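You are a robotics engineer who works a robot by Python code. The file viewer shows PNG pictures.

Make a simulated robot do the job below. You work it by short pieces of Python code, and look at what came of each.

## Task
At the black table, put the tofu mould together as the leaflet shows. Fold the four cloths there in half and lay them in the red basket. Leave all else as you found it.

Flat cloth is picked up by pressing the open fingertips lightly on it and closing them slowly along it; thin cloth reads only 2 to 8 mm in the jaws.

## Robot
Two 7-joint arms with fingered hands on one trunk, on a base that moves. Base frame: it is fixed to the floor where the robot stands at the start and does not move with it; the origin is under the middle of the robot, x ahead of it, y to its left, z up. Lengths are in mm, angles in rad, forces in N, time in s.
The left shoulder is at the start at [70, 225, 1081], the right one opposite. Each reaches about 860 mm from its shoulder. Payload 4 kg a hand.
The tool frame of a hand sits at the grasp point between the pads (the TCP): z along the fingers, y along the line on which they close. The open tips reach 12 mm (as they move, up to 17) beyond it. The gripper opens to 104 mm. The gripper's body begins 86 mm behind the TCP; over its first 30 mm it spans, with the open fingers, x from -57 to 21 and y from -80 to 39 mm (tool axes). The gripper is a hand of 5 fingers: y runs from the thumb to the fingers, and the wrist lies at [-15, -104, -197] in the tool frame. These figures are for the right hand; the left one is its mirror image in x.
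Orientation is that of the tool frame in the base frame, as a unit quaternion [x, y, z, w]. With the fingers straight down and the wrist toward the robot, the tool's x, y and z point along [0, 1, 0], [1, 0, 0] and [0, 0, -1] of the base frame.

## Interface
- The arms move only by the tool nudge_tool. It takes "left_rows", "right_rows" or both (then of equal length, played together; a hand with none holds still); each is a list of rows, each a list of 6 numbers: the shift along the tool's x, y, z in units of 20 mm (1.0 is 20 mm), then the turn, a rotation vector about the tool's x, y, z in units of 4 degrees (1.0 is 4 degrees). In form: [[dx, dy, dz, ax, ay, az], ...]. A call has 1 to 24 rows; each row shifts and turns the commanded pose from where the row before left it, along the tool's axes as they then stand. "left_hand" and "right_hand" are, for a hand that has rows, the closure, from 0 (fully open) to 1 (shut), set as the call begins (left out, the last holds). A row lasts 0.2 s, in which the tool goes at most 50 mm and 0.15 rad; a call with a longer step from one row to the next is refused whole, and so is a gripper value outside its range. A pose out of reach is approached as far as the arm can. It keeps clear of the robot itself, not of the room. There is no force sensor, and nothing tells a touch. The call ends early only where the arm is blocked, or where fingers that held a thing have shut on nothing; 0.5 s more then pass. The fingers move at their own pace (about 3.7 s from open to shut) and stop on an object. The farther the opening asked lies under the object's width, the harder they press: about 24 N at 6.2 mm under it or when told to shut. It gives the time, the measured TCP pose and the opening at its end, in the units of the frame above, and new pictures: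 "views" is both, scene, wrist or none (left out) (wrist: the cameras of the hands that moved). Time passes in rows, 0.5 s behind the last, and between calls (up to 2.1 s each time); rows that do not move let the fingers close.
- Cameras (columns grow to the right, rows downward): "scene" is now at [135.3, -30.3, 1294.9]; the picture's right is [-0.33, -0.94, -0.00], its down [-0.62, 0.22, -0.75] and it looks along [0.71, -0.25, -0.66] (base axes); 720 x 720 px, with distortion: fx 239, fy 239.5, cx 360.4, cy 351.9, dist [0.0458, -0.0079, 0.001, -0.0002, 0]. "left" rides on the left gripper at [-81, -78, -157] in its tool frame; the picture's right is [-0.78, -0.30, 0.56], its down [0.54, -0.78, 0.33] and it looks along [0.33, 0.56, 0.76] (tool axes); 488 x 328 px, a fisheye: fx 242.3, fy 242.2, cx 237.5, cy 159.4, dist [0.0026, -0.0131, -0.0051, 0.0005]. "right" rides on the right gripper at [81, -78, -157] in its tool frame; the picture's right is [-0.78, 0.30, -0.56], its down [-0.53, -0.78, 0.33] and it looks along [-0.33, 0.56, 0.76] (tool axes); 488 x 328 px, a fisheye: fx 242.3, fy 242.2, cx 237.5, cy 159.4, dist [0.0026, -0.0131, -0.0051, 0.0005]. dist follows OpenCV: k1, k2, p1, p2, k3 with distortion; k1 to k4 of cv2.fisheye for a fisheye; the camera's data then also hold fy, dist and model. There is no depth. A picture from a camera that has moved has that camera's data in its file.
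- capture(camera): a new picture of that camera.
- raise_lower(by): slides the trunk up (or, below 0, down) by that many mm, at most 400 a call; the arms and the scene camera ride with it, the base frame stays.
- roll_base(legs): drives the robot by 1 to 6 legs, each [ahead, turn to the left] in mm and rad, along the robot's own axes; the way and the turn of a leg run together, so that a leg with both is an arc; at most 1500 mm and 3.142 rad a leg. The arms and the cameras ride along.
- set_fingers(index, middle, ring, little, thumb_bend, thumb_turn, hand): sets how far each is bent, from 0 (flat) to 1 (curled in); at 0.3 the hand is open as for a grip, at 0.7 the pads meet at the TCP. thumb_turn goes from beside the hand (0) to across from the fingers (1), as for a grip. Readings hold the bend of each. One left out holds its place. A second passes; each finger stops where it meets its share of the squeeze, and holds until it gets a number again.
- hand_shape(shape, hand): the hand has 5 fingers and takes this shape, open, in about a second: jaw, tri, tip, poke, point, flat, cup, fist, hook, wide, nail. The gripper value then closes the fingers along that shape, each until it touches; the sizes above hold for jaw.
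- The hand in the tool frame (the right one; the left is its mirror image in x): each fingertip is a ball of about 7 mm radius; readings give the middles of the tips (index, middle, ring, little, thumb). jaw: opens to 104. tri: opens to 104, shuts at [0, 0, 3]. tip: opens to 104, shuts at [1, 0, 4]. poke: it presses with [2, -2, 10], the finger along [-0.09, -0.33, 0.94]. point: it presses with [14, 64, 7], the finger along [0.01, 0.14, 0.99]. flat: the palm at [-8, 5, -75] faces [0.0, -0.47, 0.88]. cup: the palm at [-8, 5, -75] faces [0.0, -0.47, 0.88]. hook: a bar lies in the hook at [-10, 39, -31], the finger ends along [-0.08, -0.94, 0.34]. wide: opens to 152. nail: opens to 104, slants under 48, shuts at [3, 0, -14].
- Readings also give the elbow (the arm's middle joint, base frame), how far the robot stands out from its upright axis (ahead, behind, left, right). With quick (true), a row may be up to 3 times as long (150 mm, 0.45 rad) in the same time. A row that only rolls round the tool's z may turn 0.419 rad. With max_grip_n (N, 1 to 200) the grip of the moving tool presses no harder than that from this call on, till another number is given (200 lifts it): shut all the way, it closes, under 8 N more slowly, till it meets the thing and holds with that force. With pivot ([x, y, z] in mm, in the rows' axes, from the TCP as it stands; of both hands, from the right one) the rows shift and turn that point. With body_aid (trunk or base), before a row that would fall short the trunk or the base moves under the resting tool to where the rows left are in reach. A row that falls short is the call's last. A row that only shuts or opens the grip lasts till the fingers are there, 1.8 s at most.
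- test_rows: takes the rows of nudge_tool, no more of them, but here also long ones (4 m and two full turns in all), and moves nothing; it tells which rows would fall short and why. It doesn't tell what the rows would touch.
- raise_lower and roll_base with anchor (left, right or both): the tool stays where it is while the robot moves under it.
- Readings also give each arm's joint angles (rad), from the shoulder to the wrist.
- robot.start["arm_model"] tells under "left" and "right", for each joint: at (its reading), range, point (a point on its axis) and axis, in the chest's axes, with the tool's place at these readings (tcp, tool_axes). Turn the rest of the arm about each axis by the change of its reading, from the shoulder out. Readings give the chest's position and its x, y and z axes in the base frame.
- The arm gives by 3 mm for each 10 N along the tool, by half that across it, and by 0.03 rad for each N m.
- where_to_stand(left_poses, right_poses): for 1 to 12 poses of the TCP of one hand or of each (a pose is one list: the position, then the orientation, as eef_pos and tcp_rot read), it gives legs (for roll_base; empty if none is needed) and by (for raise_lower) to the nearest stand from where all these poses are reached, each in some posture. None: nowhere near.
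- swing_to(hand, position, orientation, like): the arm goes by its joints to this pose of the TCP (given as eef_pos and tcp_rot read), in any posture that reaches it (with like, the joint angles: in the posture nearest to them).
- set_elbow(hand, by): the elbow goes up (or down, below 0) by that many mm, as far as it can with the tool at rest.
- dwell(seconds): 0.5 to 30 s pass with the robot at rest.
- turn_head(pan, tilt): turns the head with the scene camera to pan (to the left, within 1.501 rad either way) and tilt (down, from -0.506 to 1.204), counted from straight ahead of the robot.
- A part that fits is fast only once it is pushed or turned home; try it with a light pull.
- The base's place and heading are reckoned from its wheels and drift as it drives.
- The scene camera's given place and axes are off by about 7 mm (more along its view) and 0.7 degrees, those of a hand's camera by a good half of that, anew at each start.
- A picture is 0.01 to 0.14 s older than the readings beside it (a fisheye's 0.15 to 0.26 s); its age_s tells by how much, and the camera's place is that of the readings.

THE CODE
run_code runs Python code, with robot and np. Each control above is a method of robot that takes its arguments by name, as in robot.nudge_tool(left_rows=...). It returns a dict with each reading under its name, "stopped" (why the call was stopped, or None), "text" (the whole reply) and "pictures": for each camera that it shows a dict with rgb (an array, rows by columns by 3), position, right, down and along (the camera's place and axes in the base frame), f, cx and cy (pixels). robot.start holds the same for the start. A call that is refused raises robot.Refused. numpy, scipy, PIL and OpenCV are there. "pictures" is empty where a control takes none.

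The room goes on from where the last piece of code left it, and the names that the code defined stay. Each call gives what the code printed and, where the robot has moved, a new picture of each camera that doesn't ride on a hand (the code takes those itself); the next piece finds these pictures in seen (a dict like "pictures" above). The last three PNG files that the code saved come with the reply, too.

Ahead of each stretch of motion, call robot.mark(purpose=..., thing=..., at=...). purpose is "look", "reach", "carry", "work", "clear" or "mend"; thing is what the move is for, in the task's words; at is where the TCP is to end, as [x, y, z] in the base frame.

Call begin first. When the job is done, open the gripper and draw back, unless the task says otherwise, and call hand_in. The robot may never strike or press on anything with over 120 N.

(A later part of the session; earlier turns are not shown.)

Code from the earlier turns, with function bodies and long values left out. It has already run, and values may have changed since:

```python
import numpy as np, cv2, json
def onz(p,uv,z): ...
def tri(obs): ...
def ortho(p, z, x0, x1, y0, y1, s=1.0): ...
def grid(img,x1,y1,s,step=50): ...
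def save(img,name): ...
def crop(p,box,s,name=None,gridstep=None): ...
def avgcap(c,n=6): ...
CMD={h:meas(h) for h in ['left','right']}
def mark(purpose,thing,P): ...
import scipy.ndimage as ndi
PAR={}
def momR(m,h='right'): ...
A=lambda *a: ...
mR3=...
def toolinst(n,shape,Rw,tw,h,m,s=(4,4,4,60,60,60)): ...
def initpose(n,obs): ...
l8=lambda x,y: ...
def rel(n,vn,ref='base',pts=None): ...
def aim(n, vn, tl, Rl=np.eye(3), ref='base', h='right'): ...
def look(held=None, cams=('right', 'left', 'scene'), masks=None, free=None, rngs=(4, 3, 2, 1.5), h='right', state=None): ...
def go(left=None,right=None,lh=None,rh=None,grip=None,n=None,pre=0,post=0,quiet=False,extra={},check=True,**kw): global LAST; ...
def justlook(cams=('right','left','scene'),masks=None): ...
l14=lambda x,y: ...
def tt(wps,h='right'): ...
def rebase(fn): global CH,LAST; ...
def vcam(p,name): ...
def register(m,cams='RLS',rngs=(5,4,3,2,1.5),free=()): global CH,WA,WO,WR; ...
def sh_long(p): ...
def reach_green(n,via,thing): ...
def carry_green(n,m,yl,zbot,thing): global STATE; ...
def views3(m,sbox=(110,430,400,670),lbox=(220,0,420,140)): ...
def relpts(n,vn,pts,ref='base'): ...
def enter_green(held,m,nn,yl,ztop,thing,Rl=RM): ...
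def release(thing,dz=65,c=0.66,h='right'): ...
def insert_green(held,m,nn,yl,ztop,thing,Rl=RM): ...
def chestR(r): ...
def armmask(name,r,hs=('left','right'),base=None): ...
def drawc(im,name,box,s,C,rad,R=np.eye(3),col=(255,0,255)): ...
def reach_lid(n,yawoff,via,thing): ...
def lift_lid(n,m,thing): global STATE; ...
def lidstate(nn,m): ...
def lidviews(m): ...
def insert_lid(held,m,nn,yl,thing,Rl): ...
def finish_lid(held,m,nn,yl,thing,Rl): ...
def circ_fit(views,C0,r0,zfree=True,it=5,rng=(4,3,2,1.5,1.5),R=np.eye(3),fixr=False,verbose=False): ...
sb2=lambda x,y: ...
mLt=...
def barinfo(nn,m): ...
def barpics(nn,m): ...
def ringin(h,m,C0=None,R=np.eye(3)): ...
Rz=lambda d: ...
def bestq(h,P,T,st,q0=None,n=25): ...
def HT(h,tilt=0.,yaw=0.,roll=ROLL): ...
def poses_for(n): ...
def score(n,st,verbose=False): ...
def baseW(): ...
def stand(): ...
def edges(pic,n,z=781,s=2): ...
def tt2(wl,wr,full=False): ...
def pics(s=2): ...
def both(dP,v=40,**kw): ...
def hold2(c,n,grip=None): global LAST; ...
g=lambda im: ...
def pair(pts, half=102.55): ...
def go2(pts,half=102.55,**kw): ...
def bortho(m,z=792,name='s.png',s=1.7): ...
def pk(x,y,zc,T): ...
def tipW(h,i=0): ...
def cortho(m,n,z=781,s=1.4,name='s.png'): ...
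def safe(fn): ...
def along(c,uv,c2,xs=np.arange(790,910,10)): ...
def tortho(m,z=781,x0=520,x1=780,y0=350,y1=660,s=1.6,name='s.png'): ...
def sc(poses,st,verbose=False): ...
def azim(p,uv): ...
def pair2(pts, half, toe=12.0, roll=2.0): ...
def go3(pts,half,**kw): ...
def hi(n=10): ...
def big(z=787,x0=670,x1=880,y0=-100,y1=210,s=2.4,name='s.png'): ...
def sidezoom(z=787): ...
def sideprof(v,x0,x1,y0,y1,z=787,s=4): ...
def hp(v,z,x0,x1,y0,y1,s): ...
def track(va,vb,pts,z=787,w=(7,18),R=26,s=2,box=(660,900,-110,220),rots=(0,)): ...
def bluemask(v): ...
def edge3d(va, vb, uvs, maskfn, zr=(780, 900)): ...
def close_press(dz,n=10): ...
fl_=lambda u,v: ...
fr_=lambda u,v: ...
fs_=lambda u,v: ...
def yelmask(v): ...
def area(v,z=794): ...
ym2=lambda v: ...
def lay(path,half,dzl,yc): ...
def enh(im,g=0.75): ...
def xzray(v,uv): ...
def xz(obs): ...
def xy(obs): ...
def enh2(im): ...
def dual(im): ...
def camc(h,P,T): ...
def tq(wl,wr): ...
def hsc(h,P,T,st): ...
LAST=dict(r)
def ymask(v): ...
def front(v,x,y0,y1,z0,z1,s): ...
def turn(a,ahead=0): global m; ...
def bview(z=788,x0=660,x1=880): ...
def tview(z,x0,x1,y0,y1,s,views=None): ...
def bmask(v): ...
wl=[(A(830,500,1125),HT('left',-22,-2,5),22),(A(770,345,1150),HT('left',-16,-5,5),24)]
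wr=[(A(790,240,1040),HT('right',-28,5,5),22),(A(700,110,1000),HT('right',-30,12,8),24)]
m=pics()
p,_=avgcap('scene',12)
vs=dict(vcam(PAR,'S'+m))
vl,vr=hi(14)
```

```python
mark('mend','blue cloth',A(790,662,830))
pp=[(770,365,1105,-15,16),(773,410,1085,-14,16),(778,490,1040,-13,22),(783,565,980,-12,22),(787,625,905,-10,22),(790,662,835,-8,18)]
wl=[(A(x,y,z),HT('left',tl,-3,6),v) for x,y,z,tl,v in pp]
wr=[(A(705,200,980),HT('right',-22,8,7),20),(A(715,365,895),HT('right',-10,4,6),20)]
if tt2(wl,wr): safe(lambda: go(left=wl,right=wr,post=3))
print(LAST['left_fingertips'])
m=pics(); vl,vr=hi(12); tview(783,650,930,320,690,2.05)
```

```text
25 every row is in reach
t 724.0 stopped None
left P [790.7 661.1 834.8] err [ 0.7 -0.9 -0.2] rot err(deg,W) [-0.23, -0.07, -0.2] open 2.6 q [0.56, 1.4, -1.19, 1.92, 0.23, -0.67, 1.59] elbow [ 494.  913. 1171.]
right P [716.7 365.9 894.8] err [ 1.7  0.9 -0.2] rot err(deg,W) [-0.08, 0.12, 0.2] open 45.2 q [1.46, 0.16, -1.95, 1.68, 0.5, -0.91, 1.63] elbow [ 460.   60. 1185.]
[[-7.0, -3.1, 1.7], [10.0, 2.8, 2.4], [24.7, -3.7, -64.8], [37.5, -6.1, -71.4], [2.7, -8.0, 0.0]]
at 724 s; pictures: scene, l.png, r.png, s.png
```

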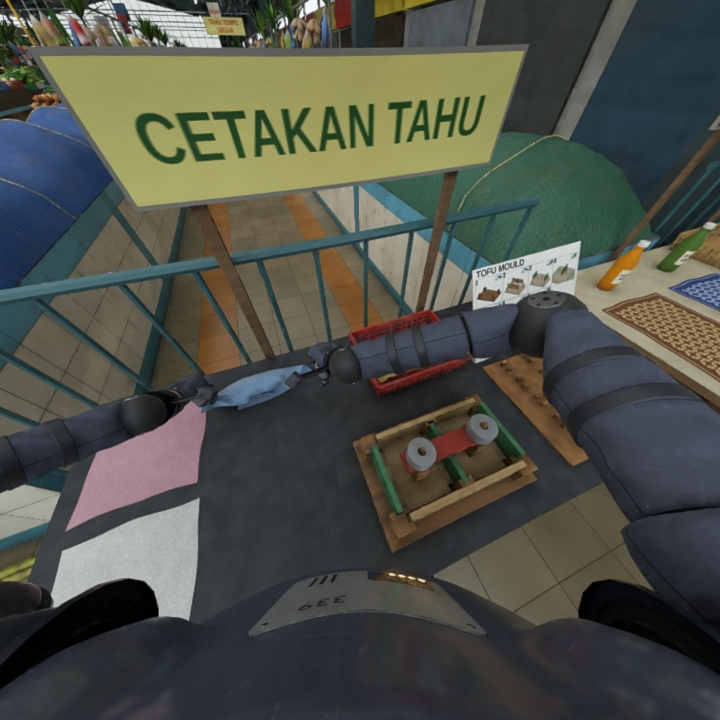

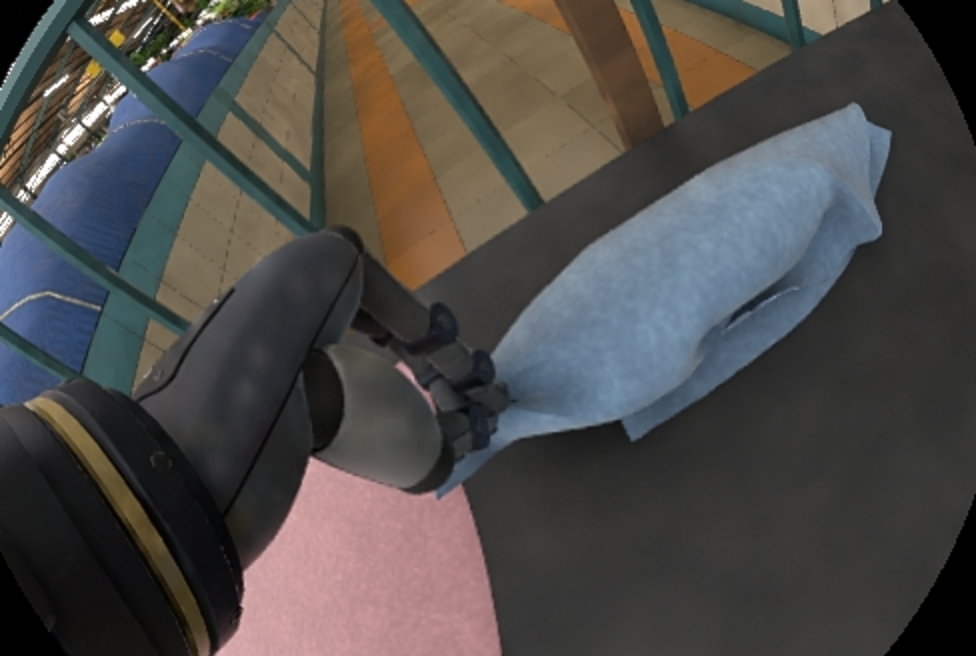

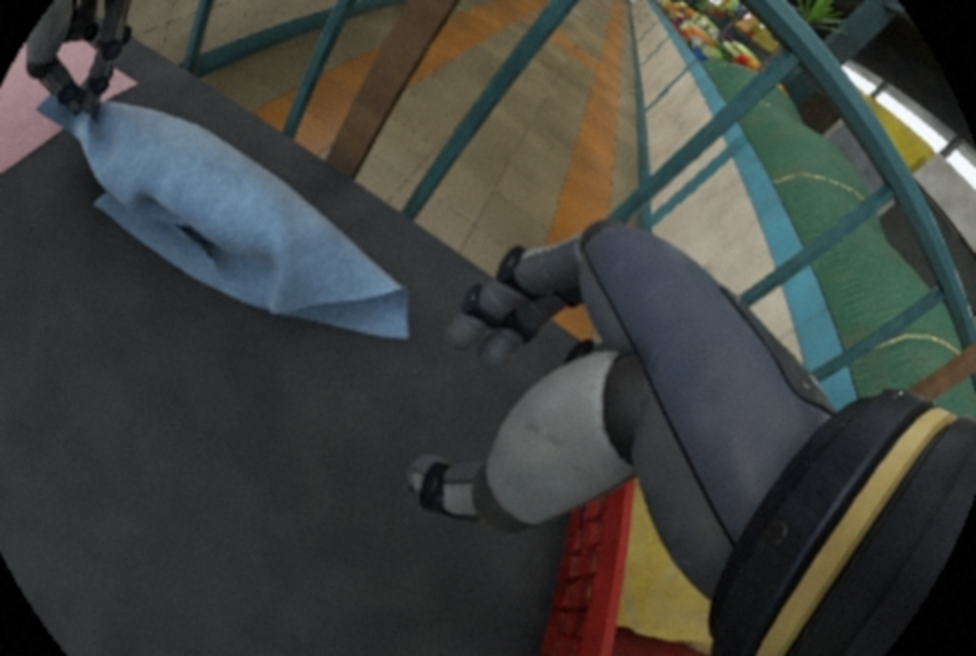

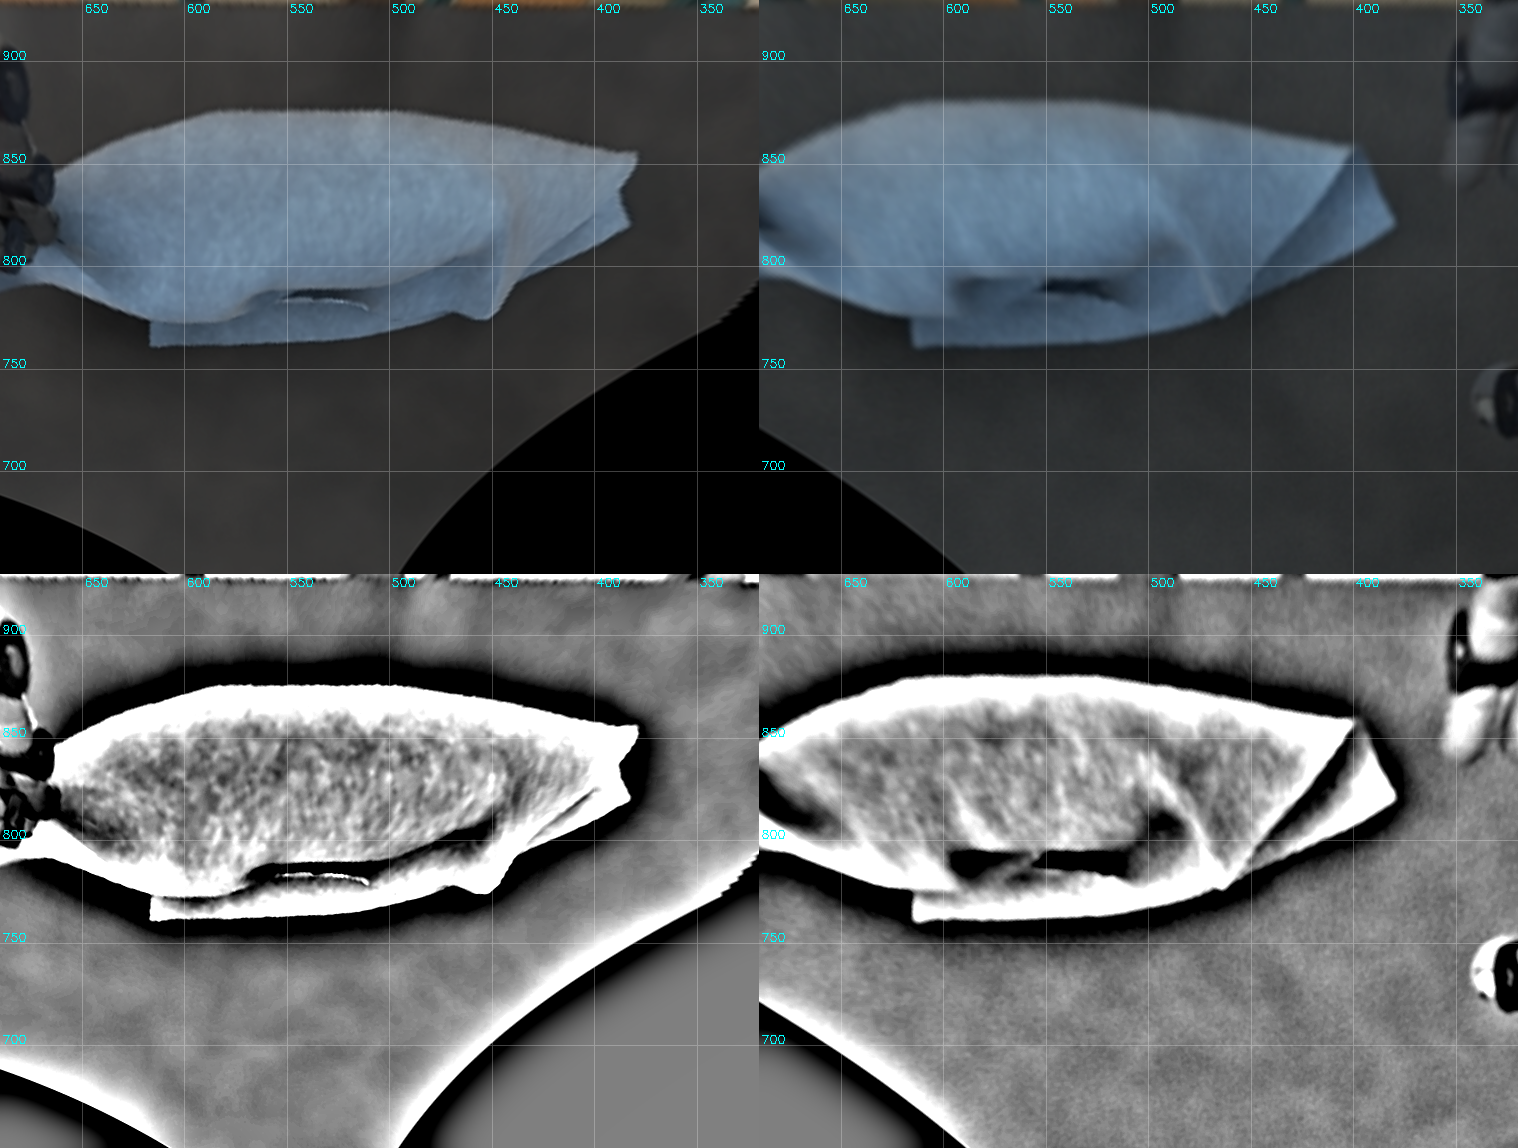

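```python
save(dual(crop(vl,(290,40,460,230),4.2,gridstep=20)),'l.png')
save(dual(crop(vr,(35,60,215,180),5.5,gridstep=20)),'r.png')
for nm,a,b in [('near kink',(439,119),(137,156)),('far tip',(427,51),(202,144)),('tail',(446,65),(204,169)),('low corner',(316,220),(47,102)),('edge a',(363,164),(88,113)),('edge b',(400,144),(107,130))]:
    print(nm,tri([(vl,a),(vr,b)]))
```

```text
near kink (array([770.8, 461.3, 791.4]), [array([-0.5, -1.2]), array([-0.7,  0.7])])
far tip (array([838.6, 400.6, 802.7]), [array([-0.2, -0.4]), array([-0.2,  0.3])])
tail (array([822. , 378.6, 780.7]), [array([-0.2, -0.3]), array([-0.2,  0.2])])
low corner (array([763.7, 616.8, 777.8]), [array([-0.1, -0.4]), array([-0.2,  0.2])])
edge a (array([783.7, 552.6, 786.1]), [array([-0.5, -1.5]), array([-0.8,  0.8])])
edge b (array([776.2, 513.1, 791.3]), [array([-0.6, -1.7]), array([-0.9,  0.9])])
at 724 s; pictures: l.png, r.png
```

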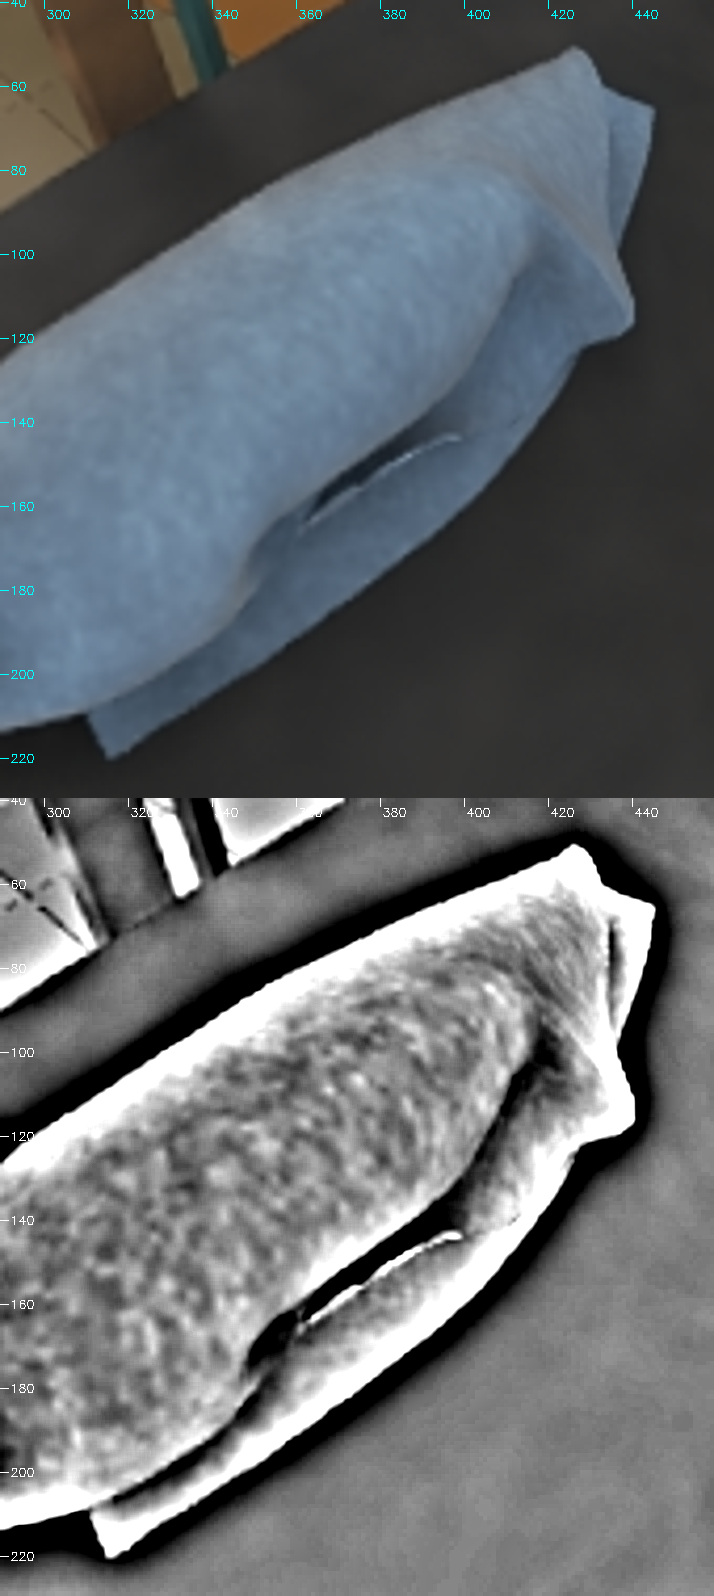

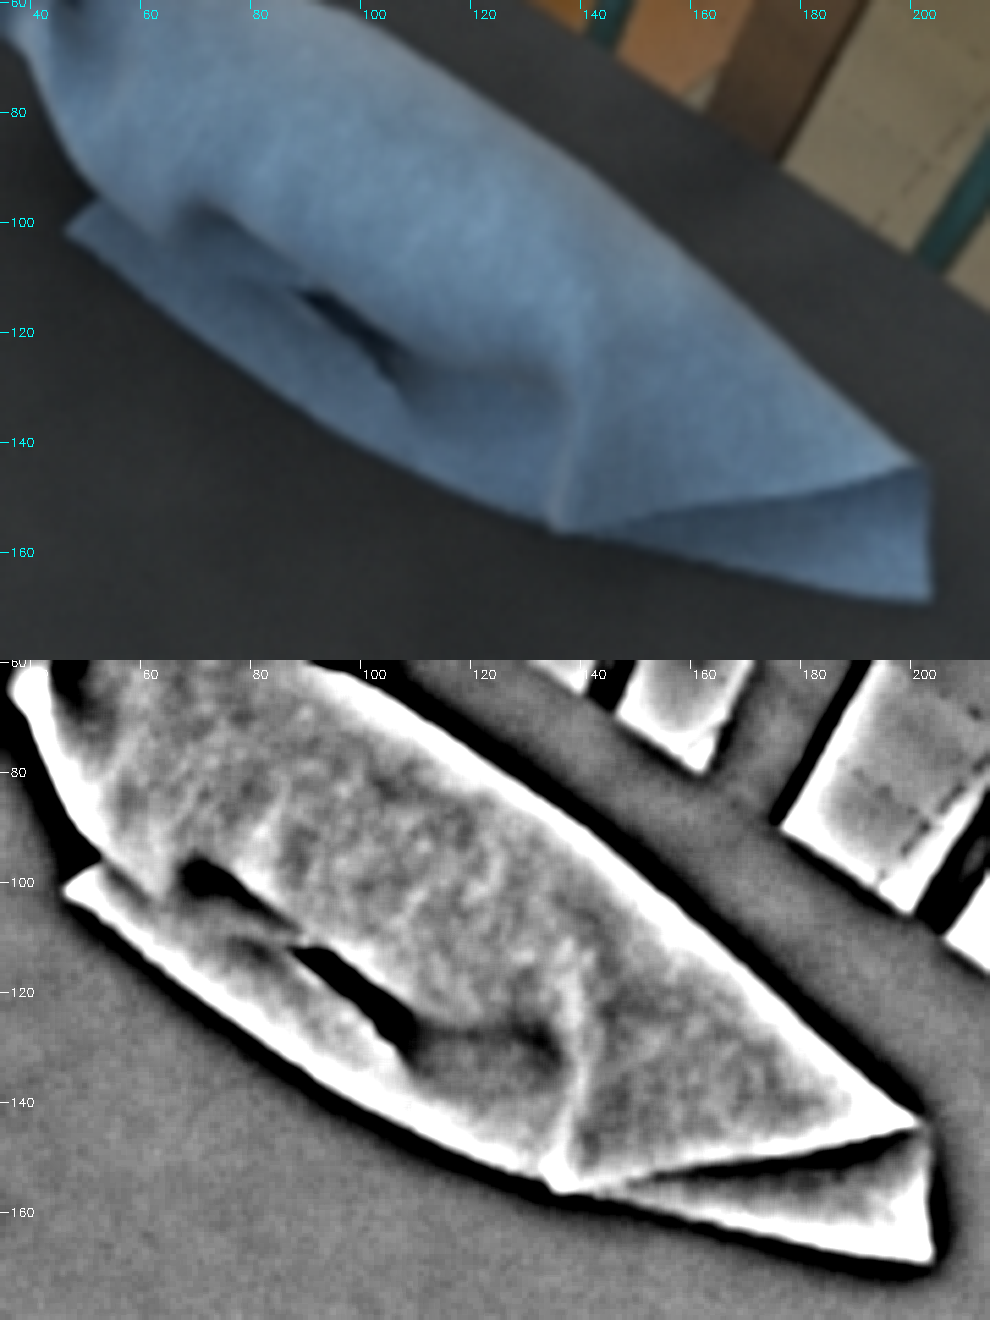

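```python
mark('mend','blue cloth',A(893,650,830))
wl=[(A(805,660,880),HT('left',-12,-3,6),16),(A(860,655,885),HT('left',-20,-3,6),16),(A(895,652,838),HT('left',-26,-3,6),14)]
wr=[(A(770,370,890),HT('right',-12,8,4),12)]
if tt2(wl,wr): safe(lambda: go(left=wl,right=wr,post=2))
m=pics(); vl,vr=hi(8); p,_=avgcap('scene',12); vs=dict(vcam(PAR,'S'+m)); vs['rgb']=p['rgb']
tview(783,720,950,350,690,2.2,(vs,vr))
```

```text
12 every row is in reach
t 727.0 stopped None
left P [895.7 651.8 838. ] err [ 0.7 -0.2  0. ] rot err(deg,W) [0.12, 0.15, -0.14] open 2.6 q [0.55, 1.19, -1.11, 1.62, -0.25, -0.58, 1.85] elbow [ 518.  880. 1118.]
right P [771.8 370.2 889.7] err [ 1.8  0.2 -0.3] rot err(deg,W) [0.13, -0.05, 0.25] open 45.2 q [1.46, 0.07, -1.96, 1.44, 0.55, -0.74, 1.5] elbow [ 472.   88. 1185.]
at 727 s; pictures: scene, l.png, r.png, s.png
```

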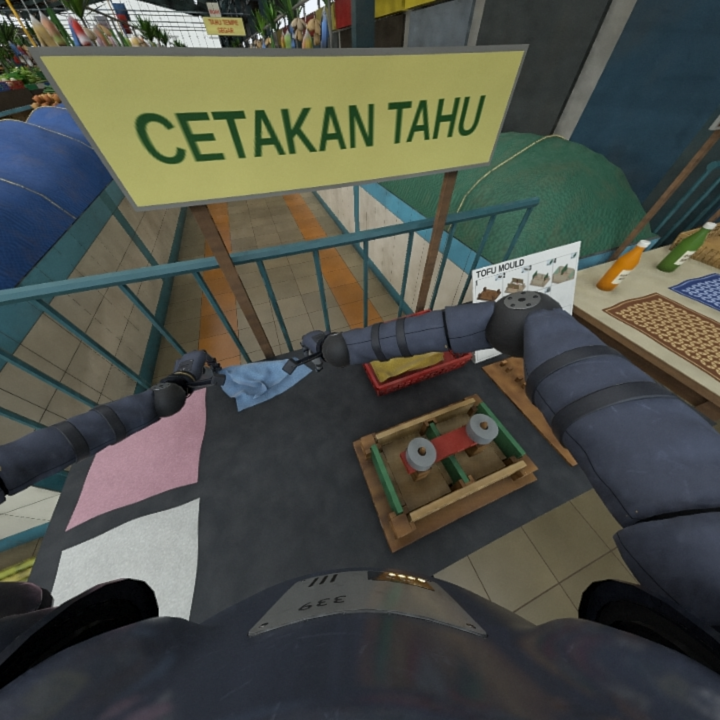

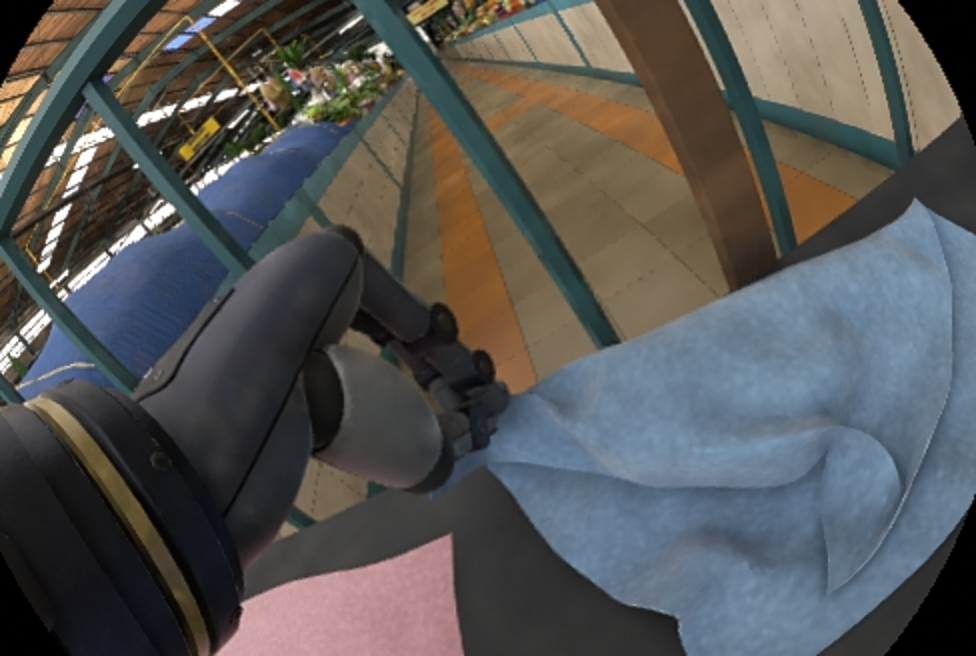

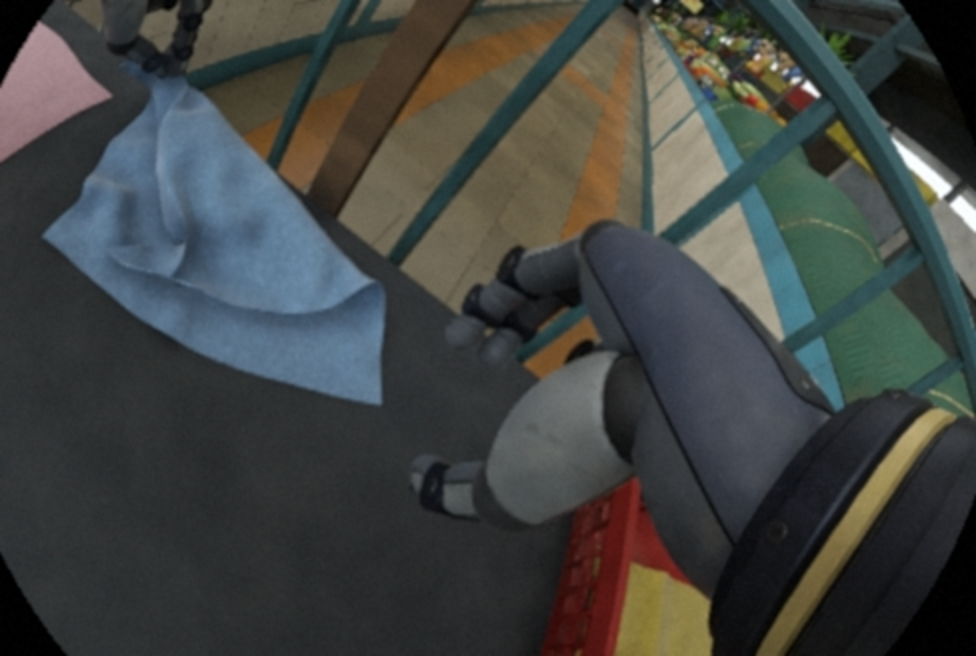

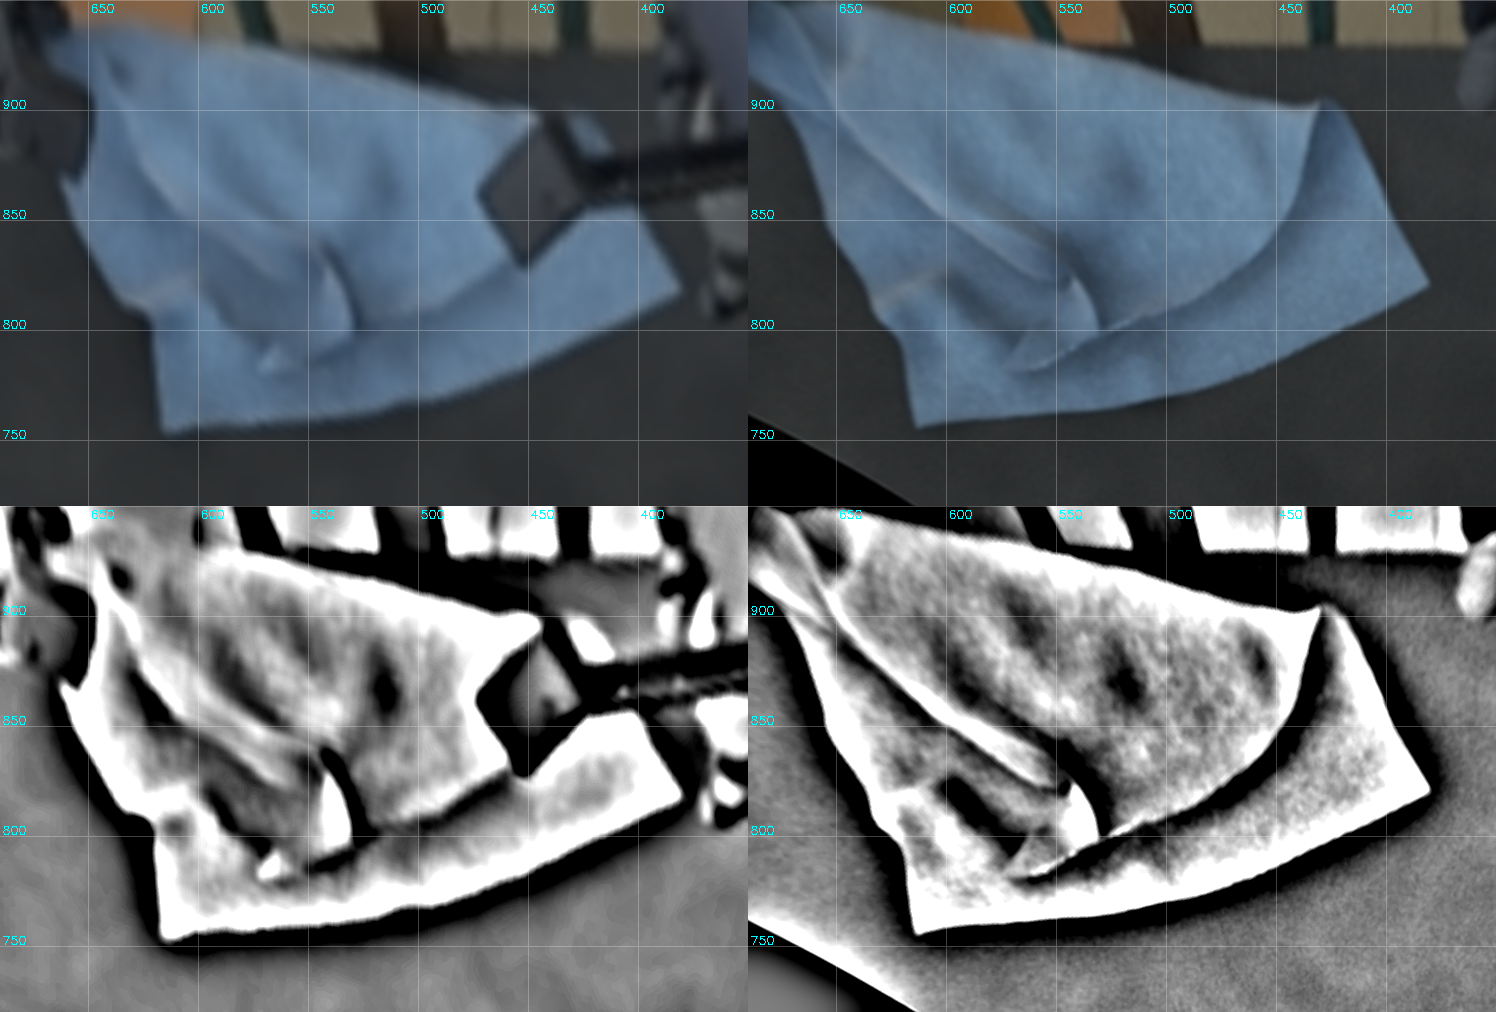

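```python
m=pics(); vl,vr=hi(8)
p,_=avgcap('scene',8); vs=dict(vcam(PAR,'S'+m)); vs['rgb']=p['rgb']
img=grid(ortho(vs,781,600,980,250,760,2),980,760,2)
save(img,'s.png')
print(stand())
```

```text
(np.float64(186.32816857214752), np.float64(445.5546013279932), np.float64(-21.414286240909558), np.float64(1230.6))
at 727 s; pictures: l.png, r.png, s.png
```

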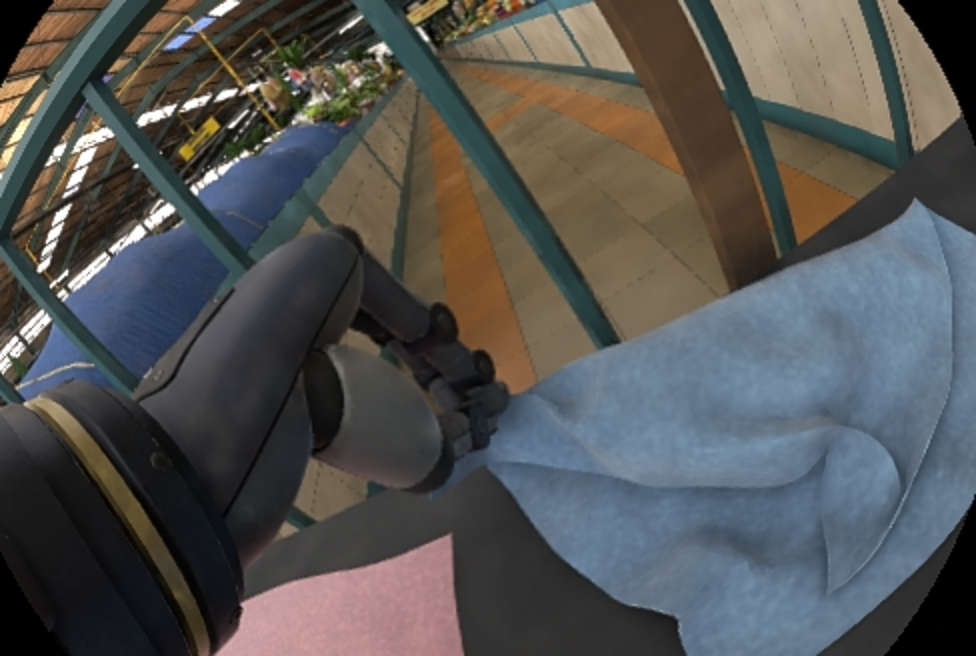

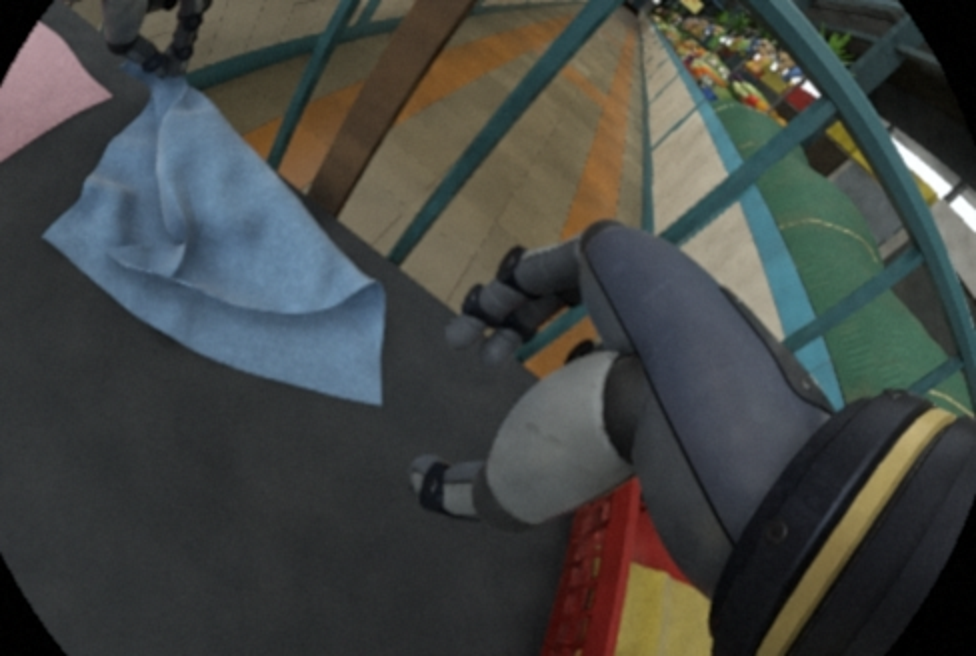

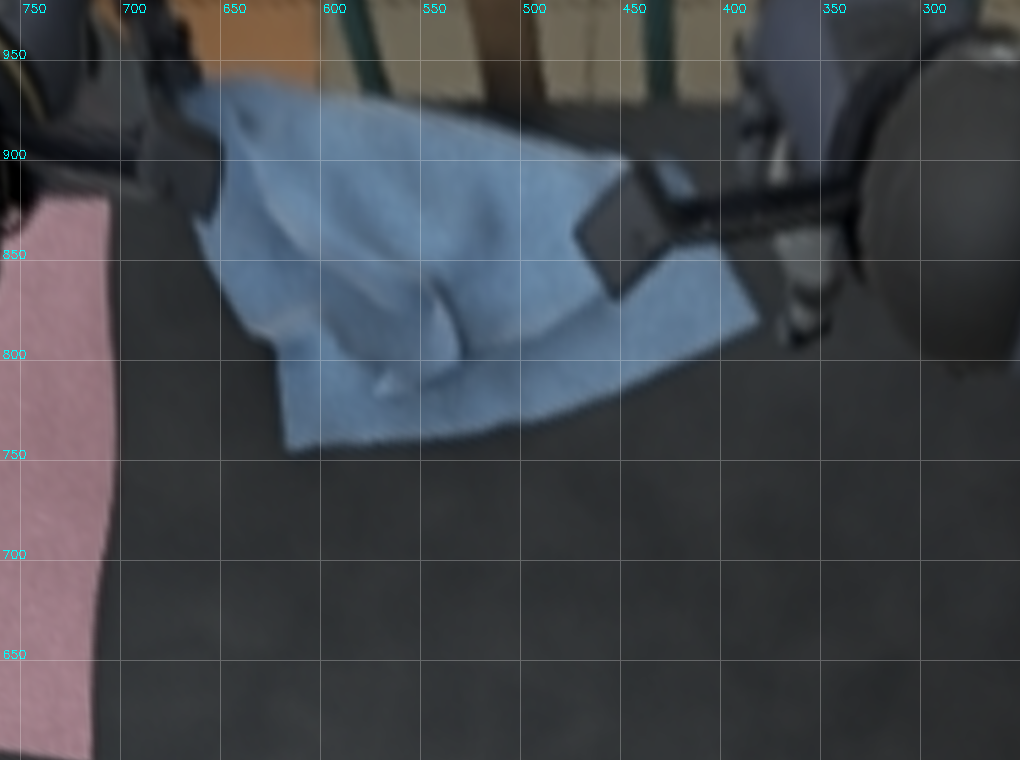

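```python
TL=HT('left',-1.5,5,4); TR=HT('right',-1.5,27,4)
wl=[(A(897,654,815),CMD['left'][1],10),(A(885,650,860),CMD['left'][1],20),(A(793,596,850),TL,25),(A(793,596,789),TL,15)]
wr=[(A(840,412,850),TR,25),(A(840,412,789),TR,15)]
print(tq(wl,wr))
for yw in (20,15,10):
  for t in (-1.5,-5):
    TR=HT('right',t,yw,4)
    wr=[(A(840,412,850),TR,25),(A(840,412,789),TR,15)]
    print(yw,t,tq(wl,wr))
tview(781,720,930,350,680,2.5)
```

```text
right hand would fall short: row 10, 11, 12, 13, 14, 15 (row 10: the arm would meet the robot's body; short by 8.0 mm and 0.0 rad; the last pose is in reach with the trun
20 -1.5 right hand would fall short: row 11, 12, 13, 14, 15 (row 11: the arm would meet the robot's body; short by 8.0 mm and 0.0 rad; the last pose is in reach with the trunk mo
20 -5 right hand would fall short: row 14, 15 (row 14: the arm would meet the robot's body; short by 8.0 mm and 0.0 rad; the last pose is in reach with the trunk moved by -150.
15 -1.5 right hand would fall short: row 11, 12, 13, 14, 15 (row 11: the arm would meet the robot's body; short by 5.0 mm and 0.0 rad; the last pose is in reach with the trunk mo
15 -5 right hand would fall short: row 14, 15 (row 14: the arm would meet the robot's body; short by 6.0 mm and 0.0 rad; the last pose is in reach with the trunk moved by -150.
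10 -1.5 right hand would fall short: row 11, 12, 13, 14, 15 (row 11: the arm would meet the robot's body; short by 5.0 mm and 0.0 rad; the last pose is in reach with the trunk mo
10 -5 right hand would fall short: row 14 (row 14: the arm would meet the robot's body; short by 8.0 mm and 0.0 rad; the last pose is in reach with the trunk moved by -150.0 mm
at 727 s; pictures: scene, s.png
```

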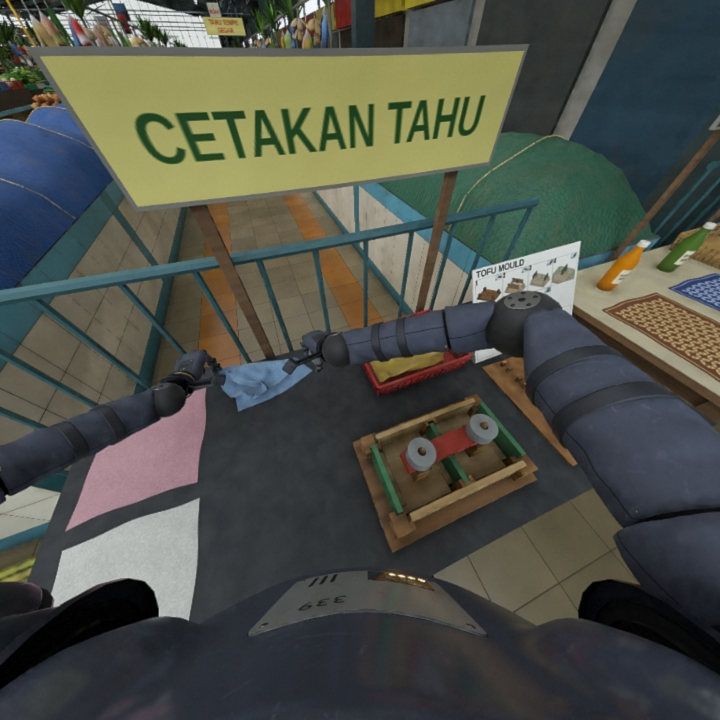

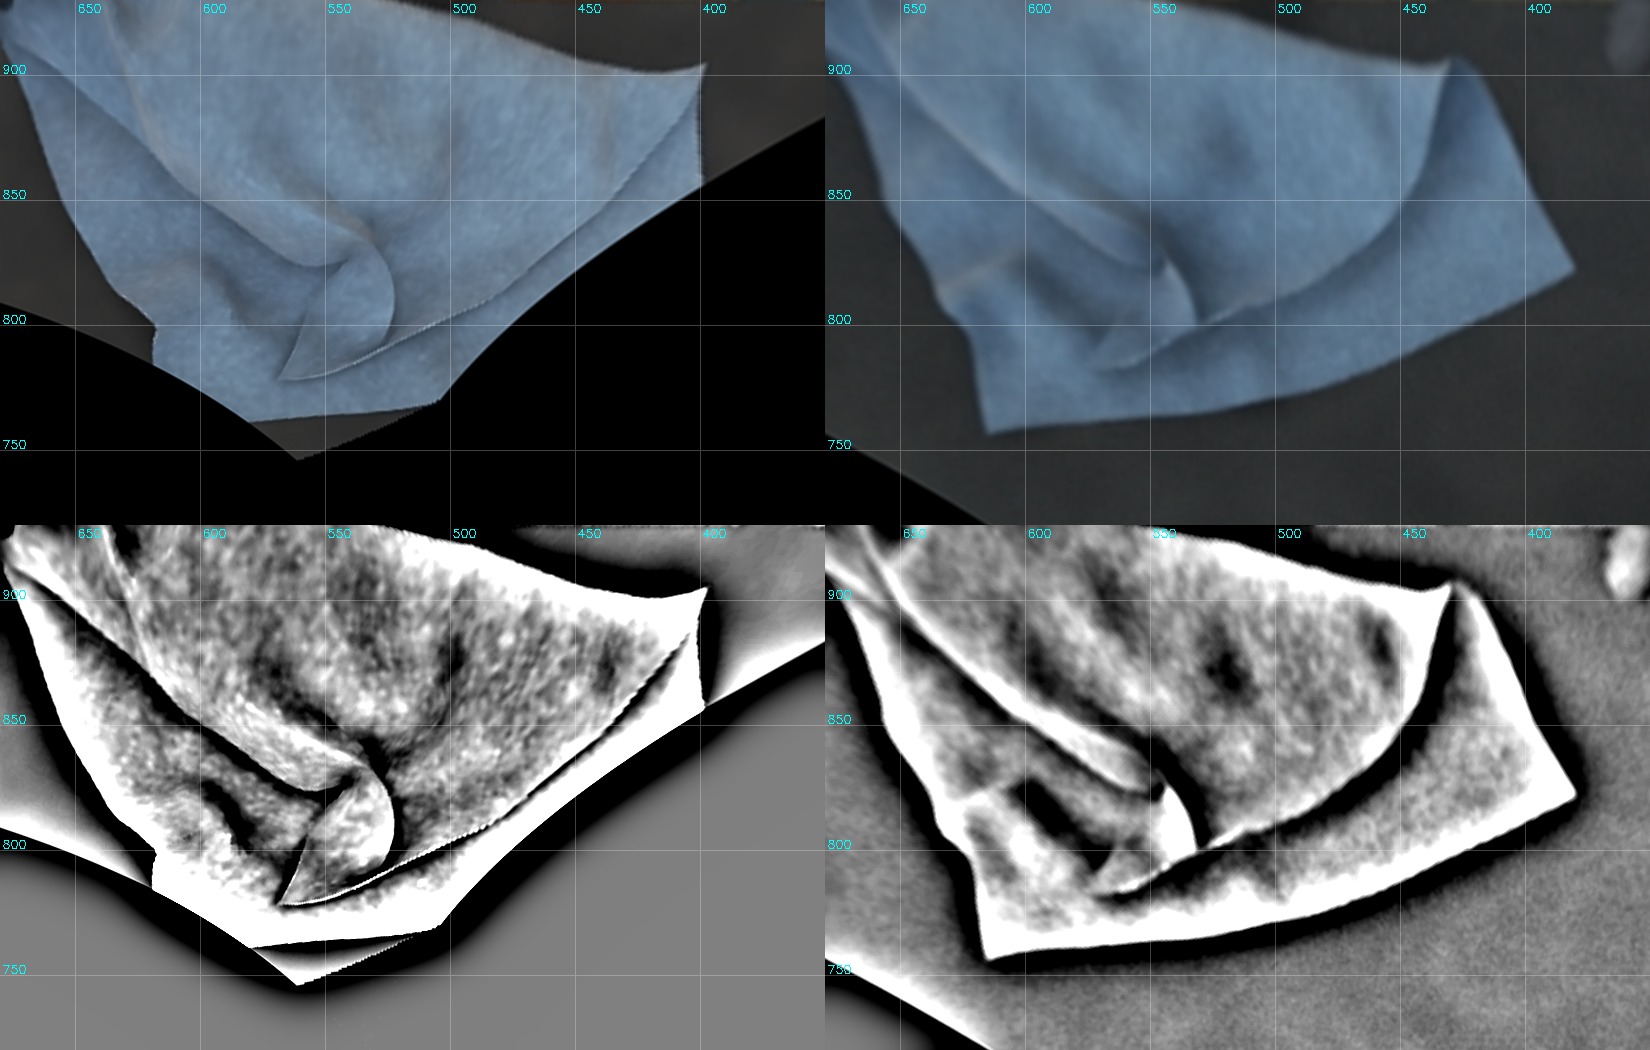

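```python
st0=stand()
for hd in (-10,-5,0,5):
    st=(st0[0],st0[1],hd,st0[3])
    print(hd,'D',hsc('right',A(840,412,789),HT('right',-1.5,27,4),st))
    print('   Q',hsc('left',A(793,596,789),HT('left',-1.5,5,4),st))
    print('   ',sc([(820,520,1050,-30,100,5),(860,520,1040,-30,100,5),(760,520,900,-25,100,5),(680,520,820,-10,100,5),(620,520,800,-5,100,5),(600,520,800,-5,100,5),(730,520,789,-1.5,100,6),(700,500,1025,-36,100,6)],st))
```

```text
-10 D (np.float64(0.0), np.float64(0.41), [1.06, 0.01, -1.43, 0.78, 1.04, -0.63, 0.21])
   Q (np.float64(0.0), np.float64(0.85), [0.84, 0.85, -1.35, 1.66, 0.38, -1.0, 1.41])
    [0.38, 0.53, 0.4, 0.38, 0.29, 0.24, 0.6, -0.05]
-5 D (np.float64(0.0), np.float64(0.57), [1.04, 0.16, -1.42, 0.94, 0.96, -0.65, 0.35])
   Q (np.float64(0.0), np.float64(0.93), [0.88, 0.72, -1.36, 1.58, 0.4, -1.0, 1.34])
    [0.45, 0.61, 0.46, 0.43, 0.33, 0.29, 0.7, 0.05]
0 D (np.float64(0.0), np.float64(0.71), [1.02, 0.31, -1.4, 1.08, 0.89, -0.67, 0.46])
   Q (np.float64(0.0), np.float64(1.0), [0.91, 0.6, -1.38, 1.5, 0.42, -0.99, 1.27])
    [0.52, 0.69, 0.52, 0.49, 0.38, 0.33, 0.77, 0.12]
5 D (np.float64(0.0), np.float64(0.85), [1.0, 0.45, -1.38, 1.2, 0.83, -0.68, 0.56])
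   Q (np.float64(0.0), np.float64(0.88), [0.94, 0.48, -1.4, 1.41, 0.43, -0.97, 1.21])
    [0.58, 0.73, 0.59, 0.55, 0.44, 0.38, 0.82, 0.17]
at 727 s; pictures: none, as the robot has not moved
```

```python
T0=CMD['left'][1]
mark('clear','blue cloth',A(897,655,815))
go(left=[(A(897,655,815),T0,10)],lh=0.70,post=4,quiet=True)
TL=HT('left',-6,5,4)
mark('reach','blue cloth',A(785,596,875))
go(left=[(A(893,655,858),T0,18),(A(850,630,878),HT('left',-15,2,5),30),(A(785,596,875),TL,30)],lh=0.56)
print(LAST['left_fingertips'])
m=pics()
```

```text
t 730.7 stopped None
left P [785.5 596.  874.9] err [ 0.5 -0.  -0.1] rot err(deg,W) [-0.1, -0.23, 0.13] open 44.1 q [0.72, 1.24, -1.18, 2.04, 0.36, -1.13, 1.57] elbow [ 528.  883. 1143.]
[[-9.3, 30.4, 3.9], [7.9, 29.8, 3.8], [25.1, -6.8, -54.9], [36.6, -8.0, -61.3], [0.4, -29.5, 3.2]]
at 731 s; pictures: scene, l.png, r.png
```

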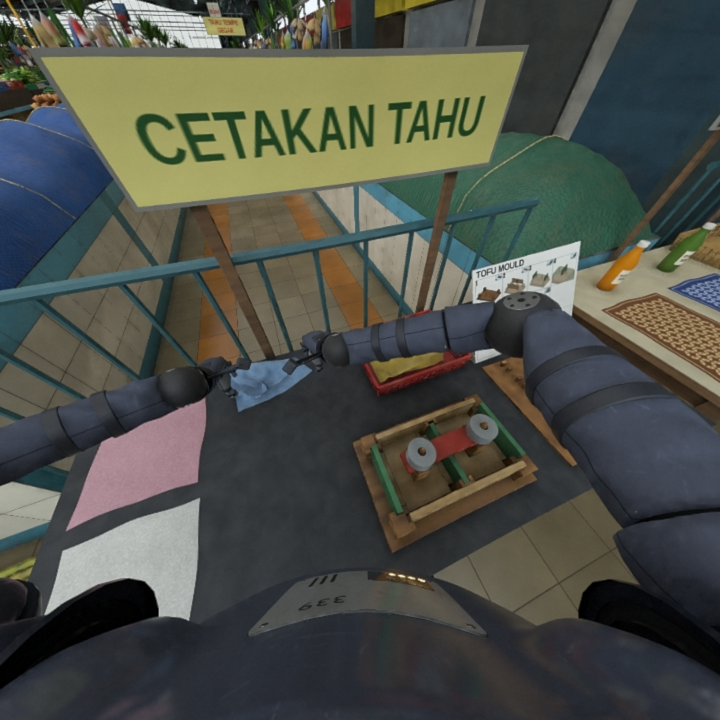

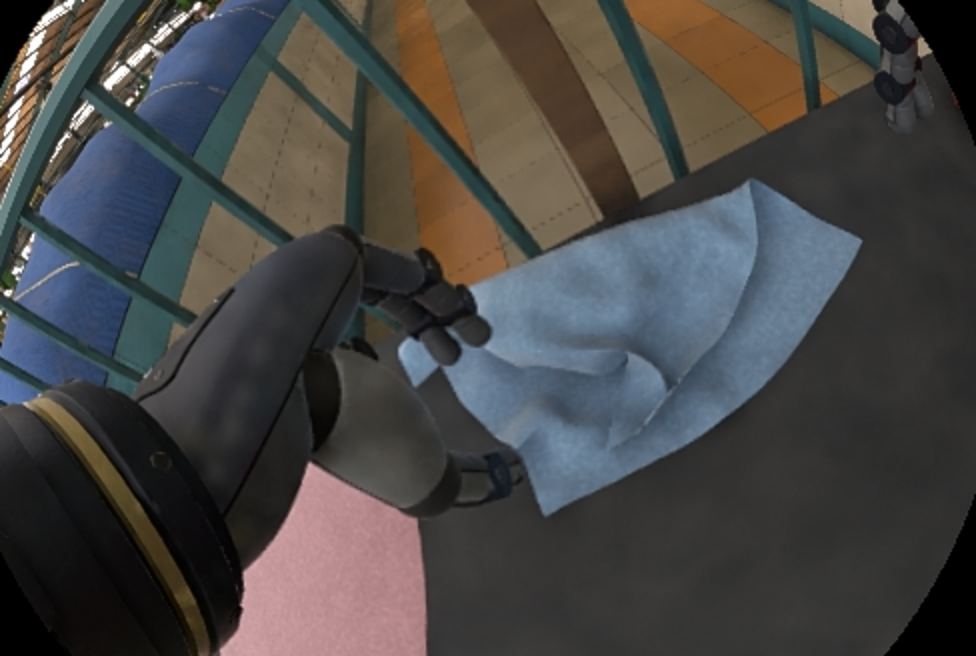

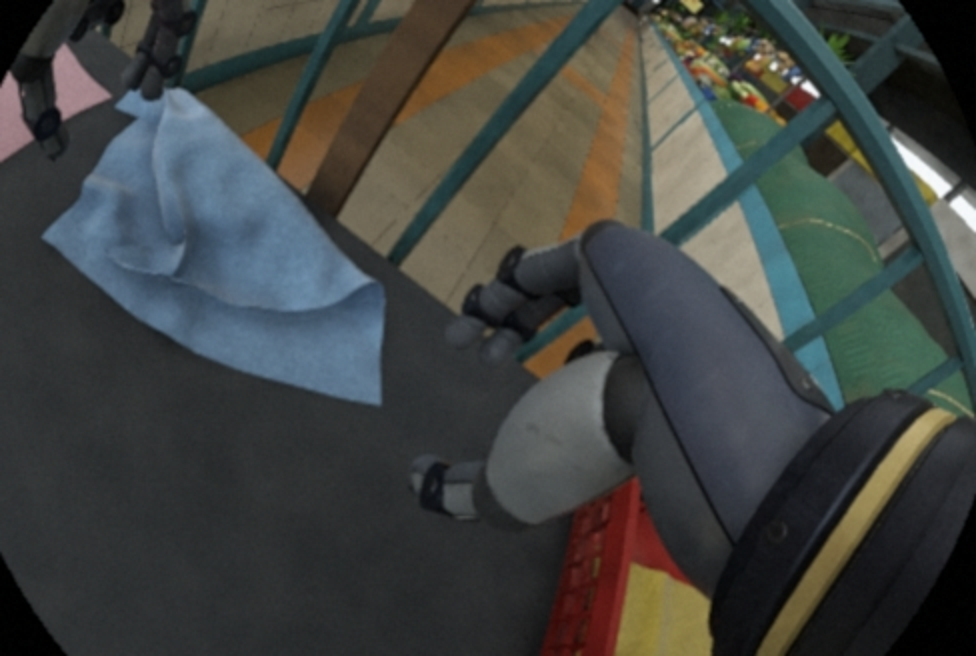

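```python
def aturn(a,ahead=0):
    global m
    r=rebase(lambda: robot.roll_base(legs=[[ahead,a]],anchor='both'))
    print(r['text'][:300])
    m=justlook(masks={'left':mLt,'right':mR3}); register(m,cams='S',rngs=(10,8,6,4,3,2,1.5))
    print(np.round(stand(),1),{h:CMD[h][0].round(1) for h in CMD},'sep',np.linalg.norm(CMD['left'][0]-CMD['right'][0]).round(1))
mark('reach','blue cloth',A(840,412,850))
aturn(0.37)
m=pics(); vl,vr=hi(8)
tview(781,720,930,350,680,2.5)
```

```text
None [419.0, -358.0, 0.283] [ 186.6  446.  1229.7]
time_s: 734.5
left_eef_pos: [950.6, -44.1, 875.1]
left_tcp_rot: [0.563, 0.824, 0.025, 0.057]
left_opening: 44.1
left_shape: tri
left_bend: [0.52, 0.52, 0.95, 0.96, 0.53, 1.0]
left_fingertips: [[-9.3, 30.4, 3.9], [7.9, 29.8, 3.8], [25.1, -6.8, -54.9], [36.6, -8.0, -61.3], [0.4, -29.5, 3.2]]
left_join
{'S215': (407, 0.25)}
{'S215': (407, 0.25)}
odo.x=-0.71(0.66) odo.y=0.39(0.76) odo.c=5.49(1.49) 
 n_right_215 [0. 0. 0. 0. 0. 0.] +- [0 0 0 0 0 0] 
 n_left_215 [0. 0. 0. 0. 0. 0.] +- [0 0 0 0 0 0] 
 n_S215 [ 0.   0.   0.   0.  -0.1  0. ] +- [0.4 0.4 0.4 0.8 0.8 0.8] 
[ 185.9  446.4   -0.5 1229.7] {'left': array([785.6, 594.3, 875.1]), 'right': array([771. , 369.9, 890. ])} sep 225.4
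at 735 s; pictures: scene, l.png, r.png, s.png
```

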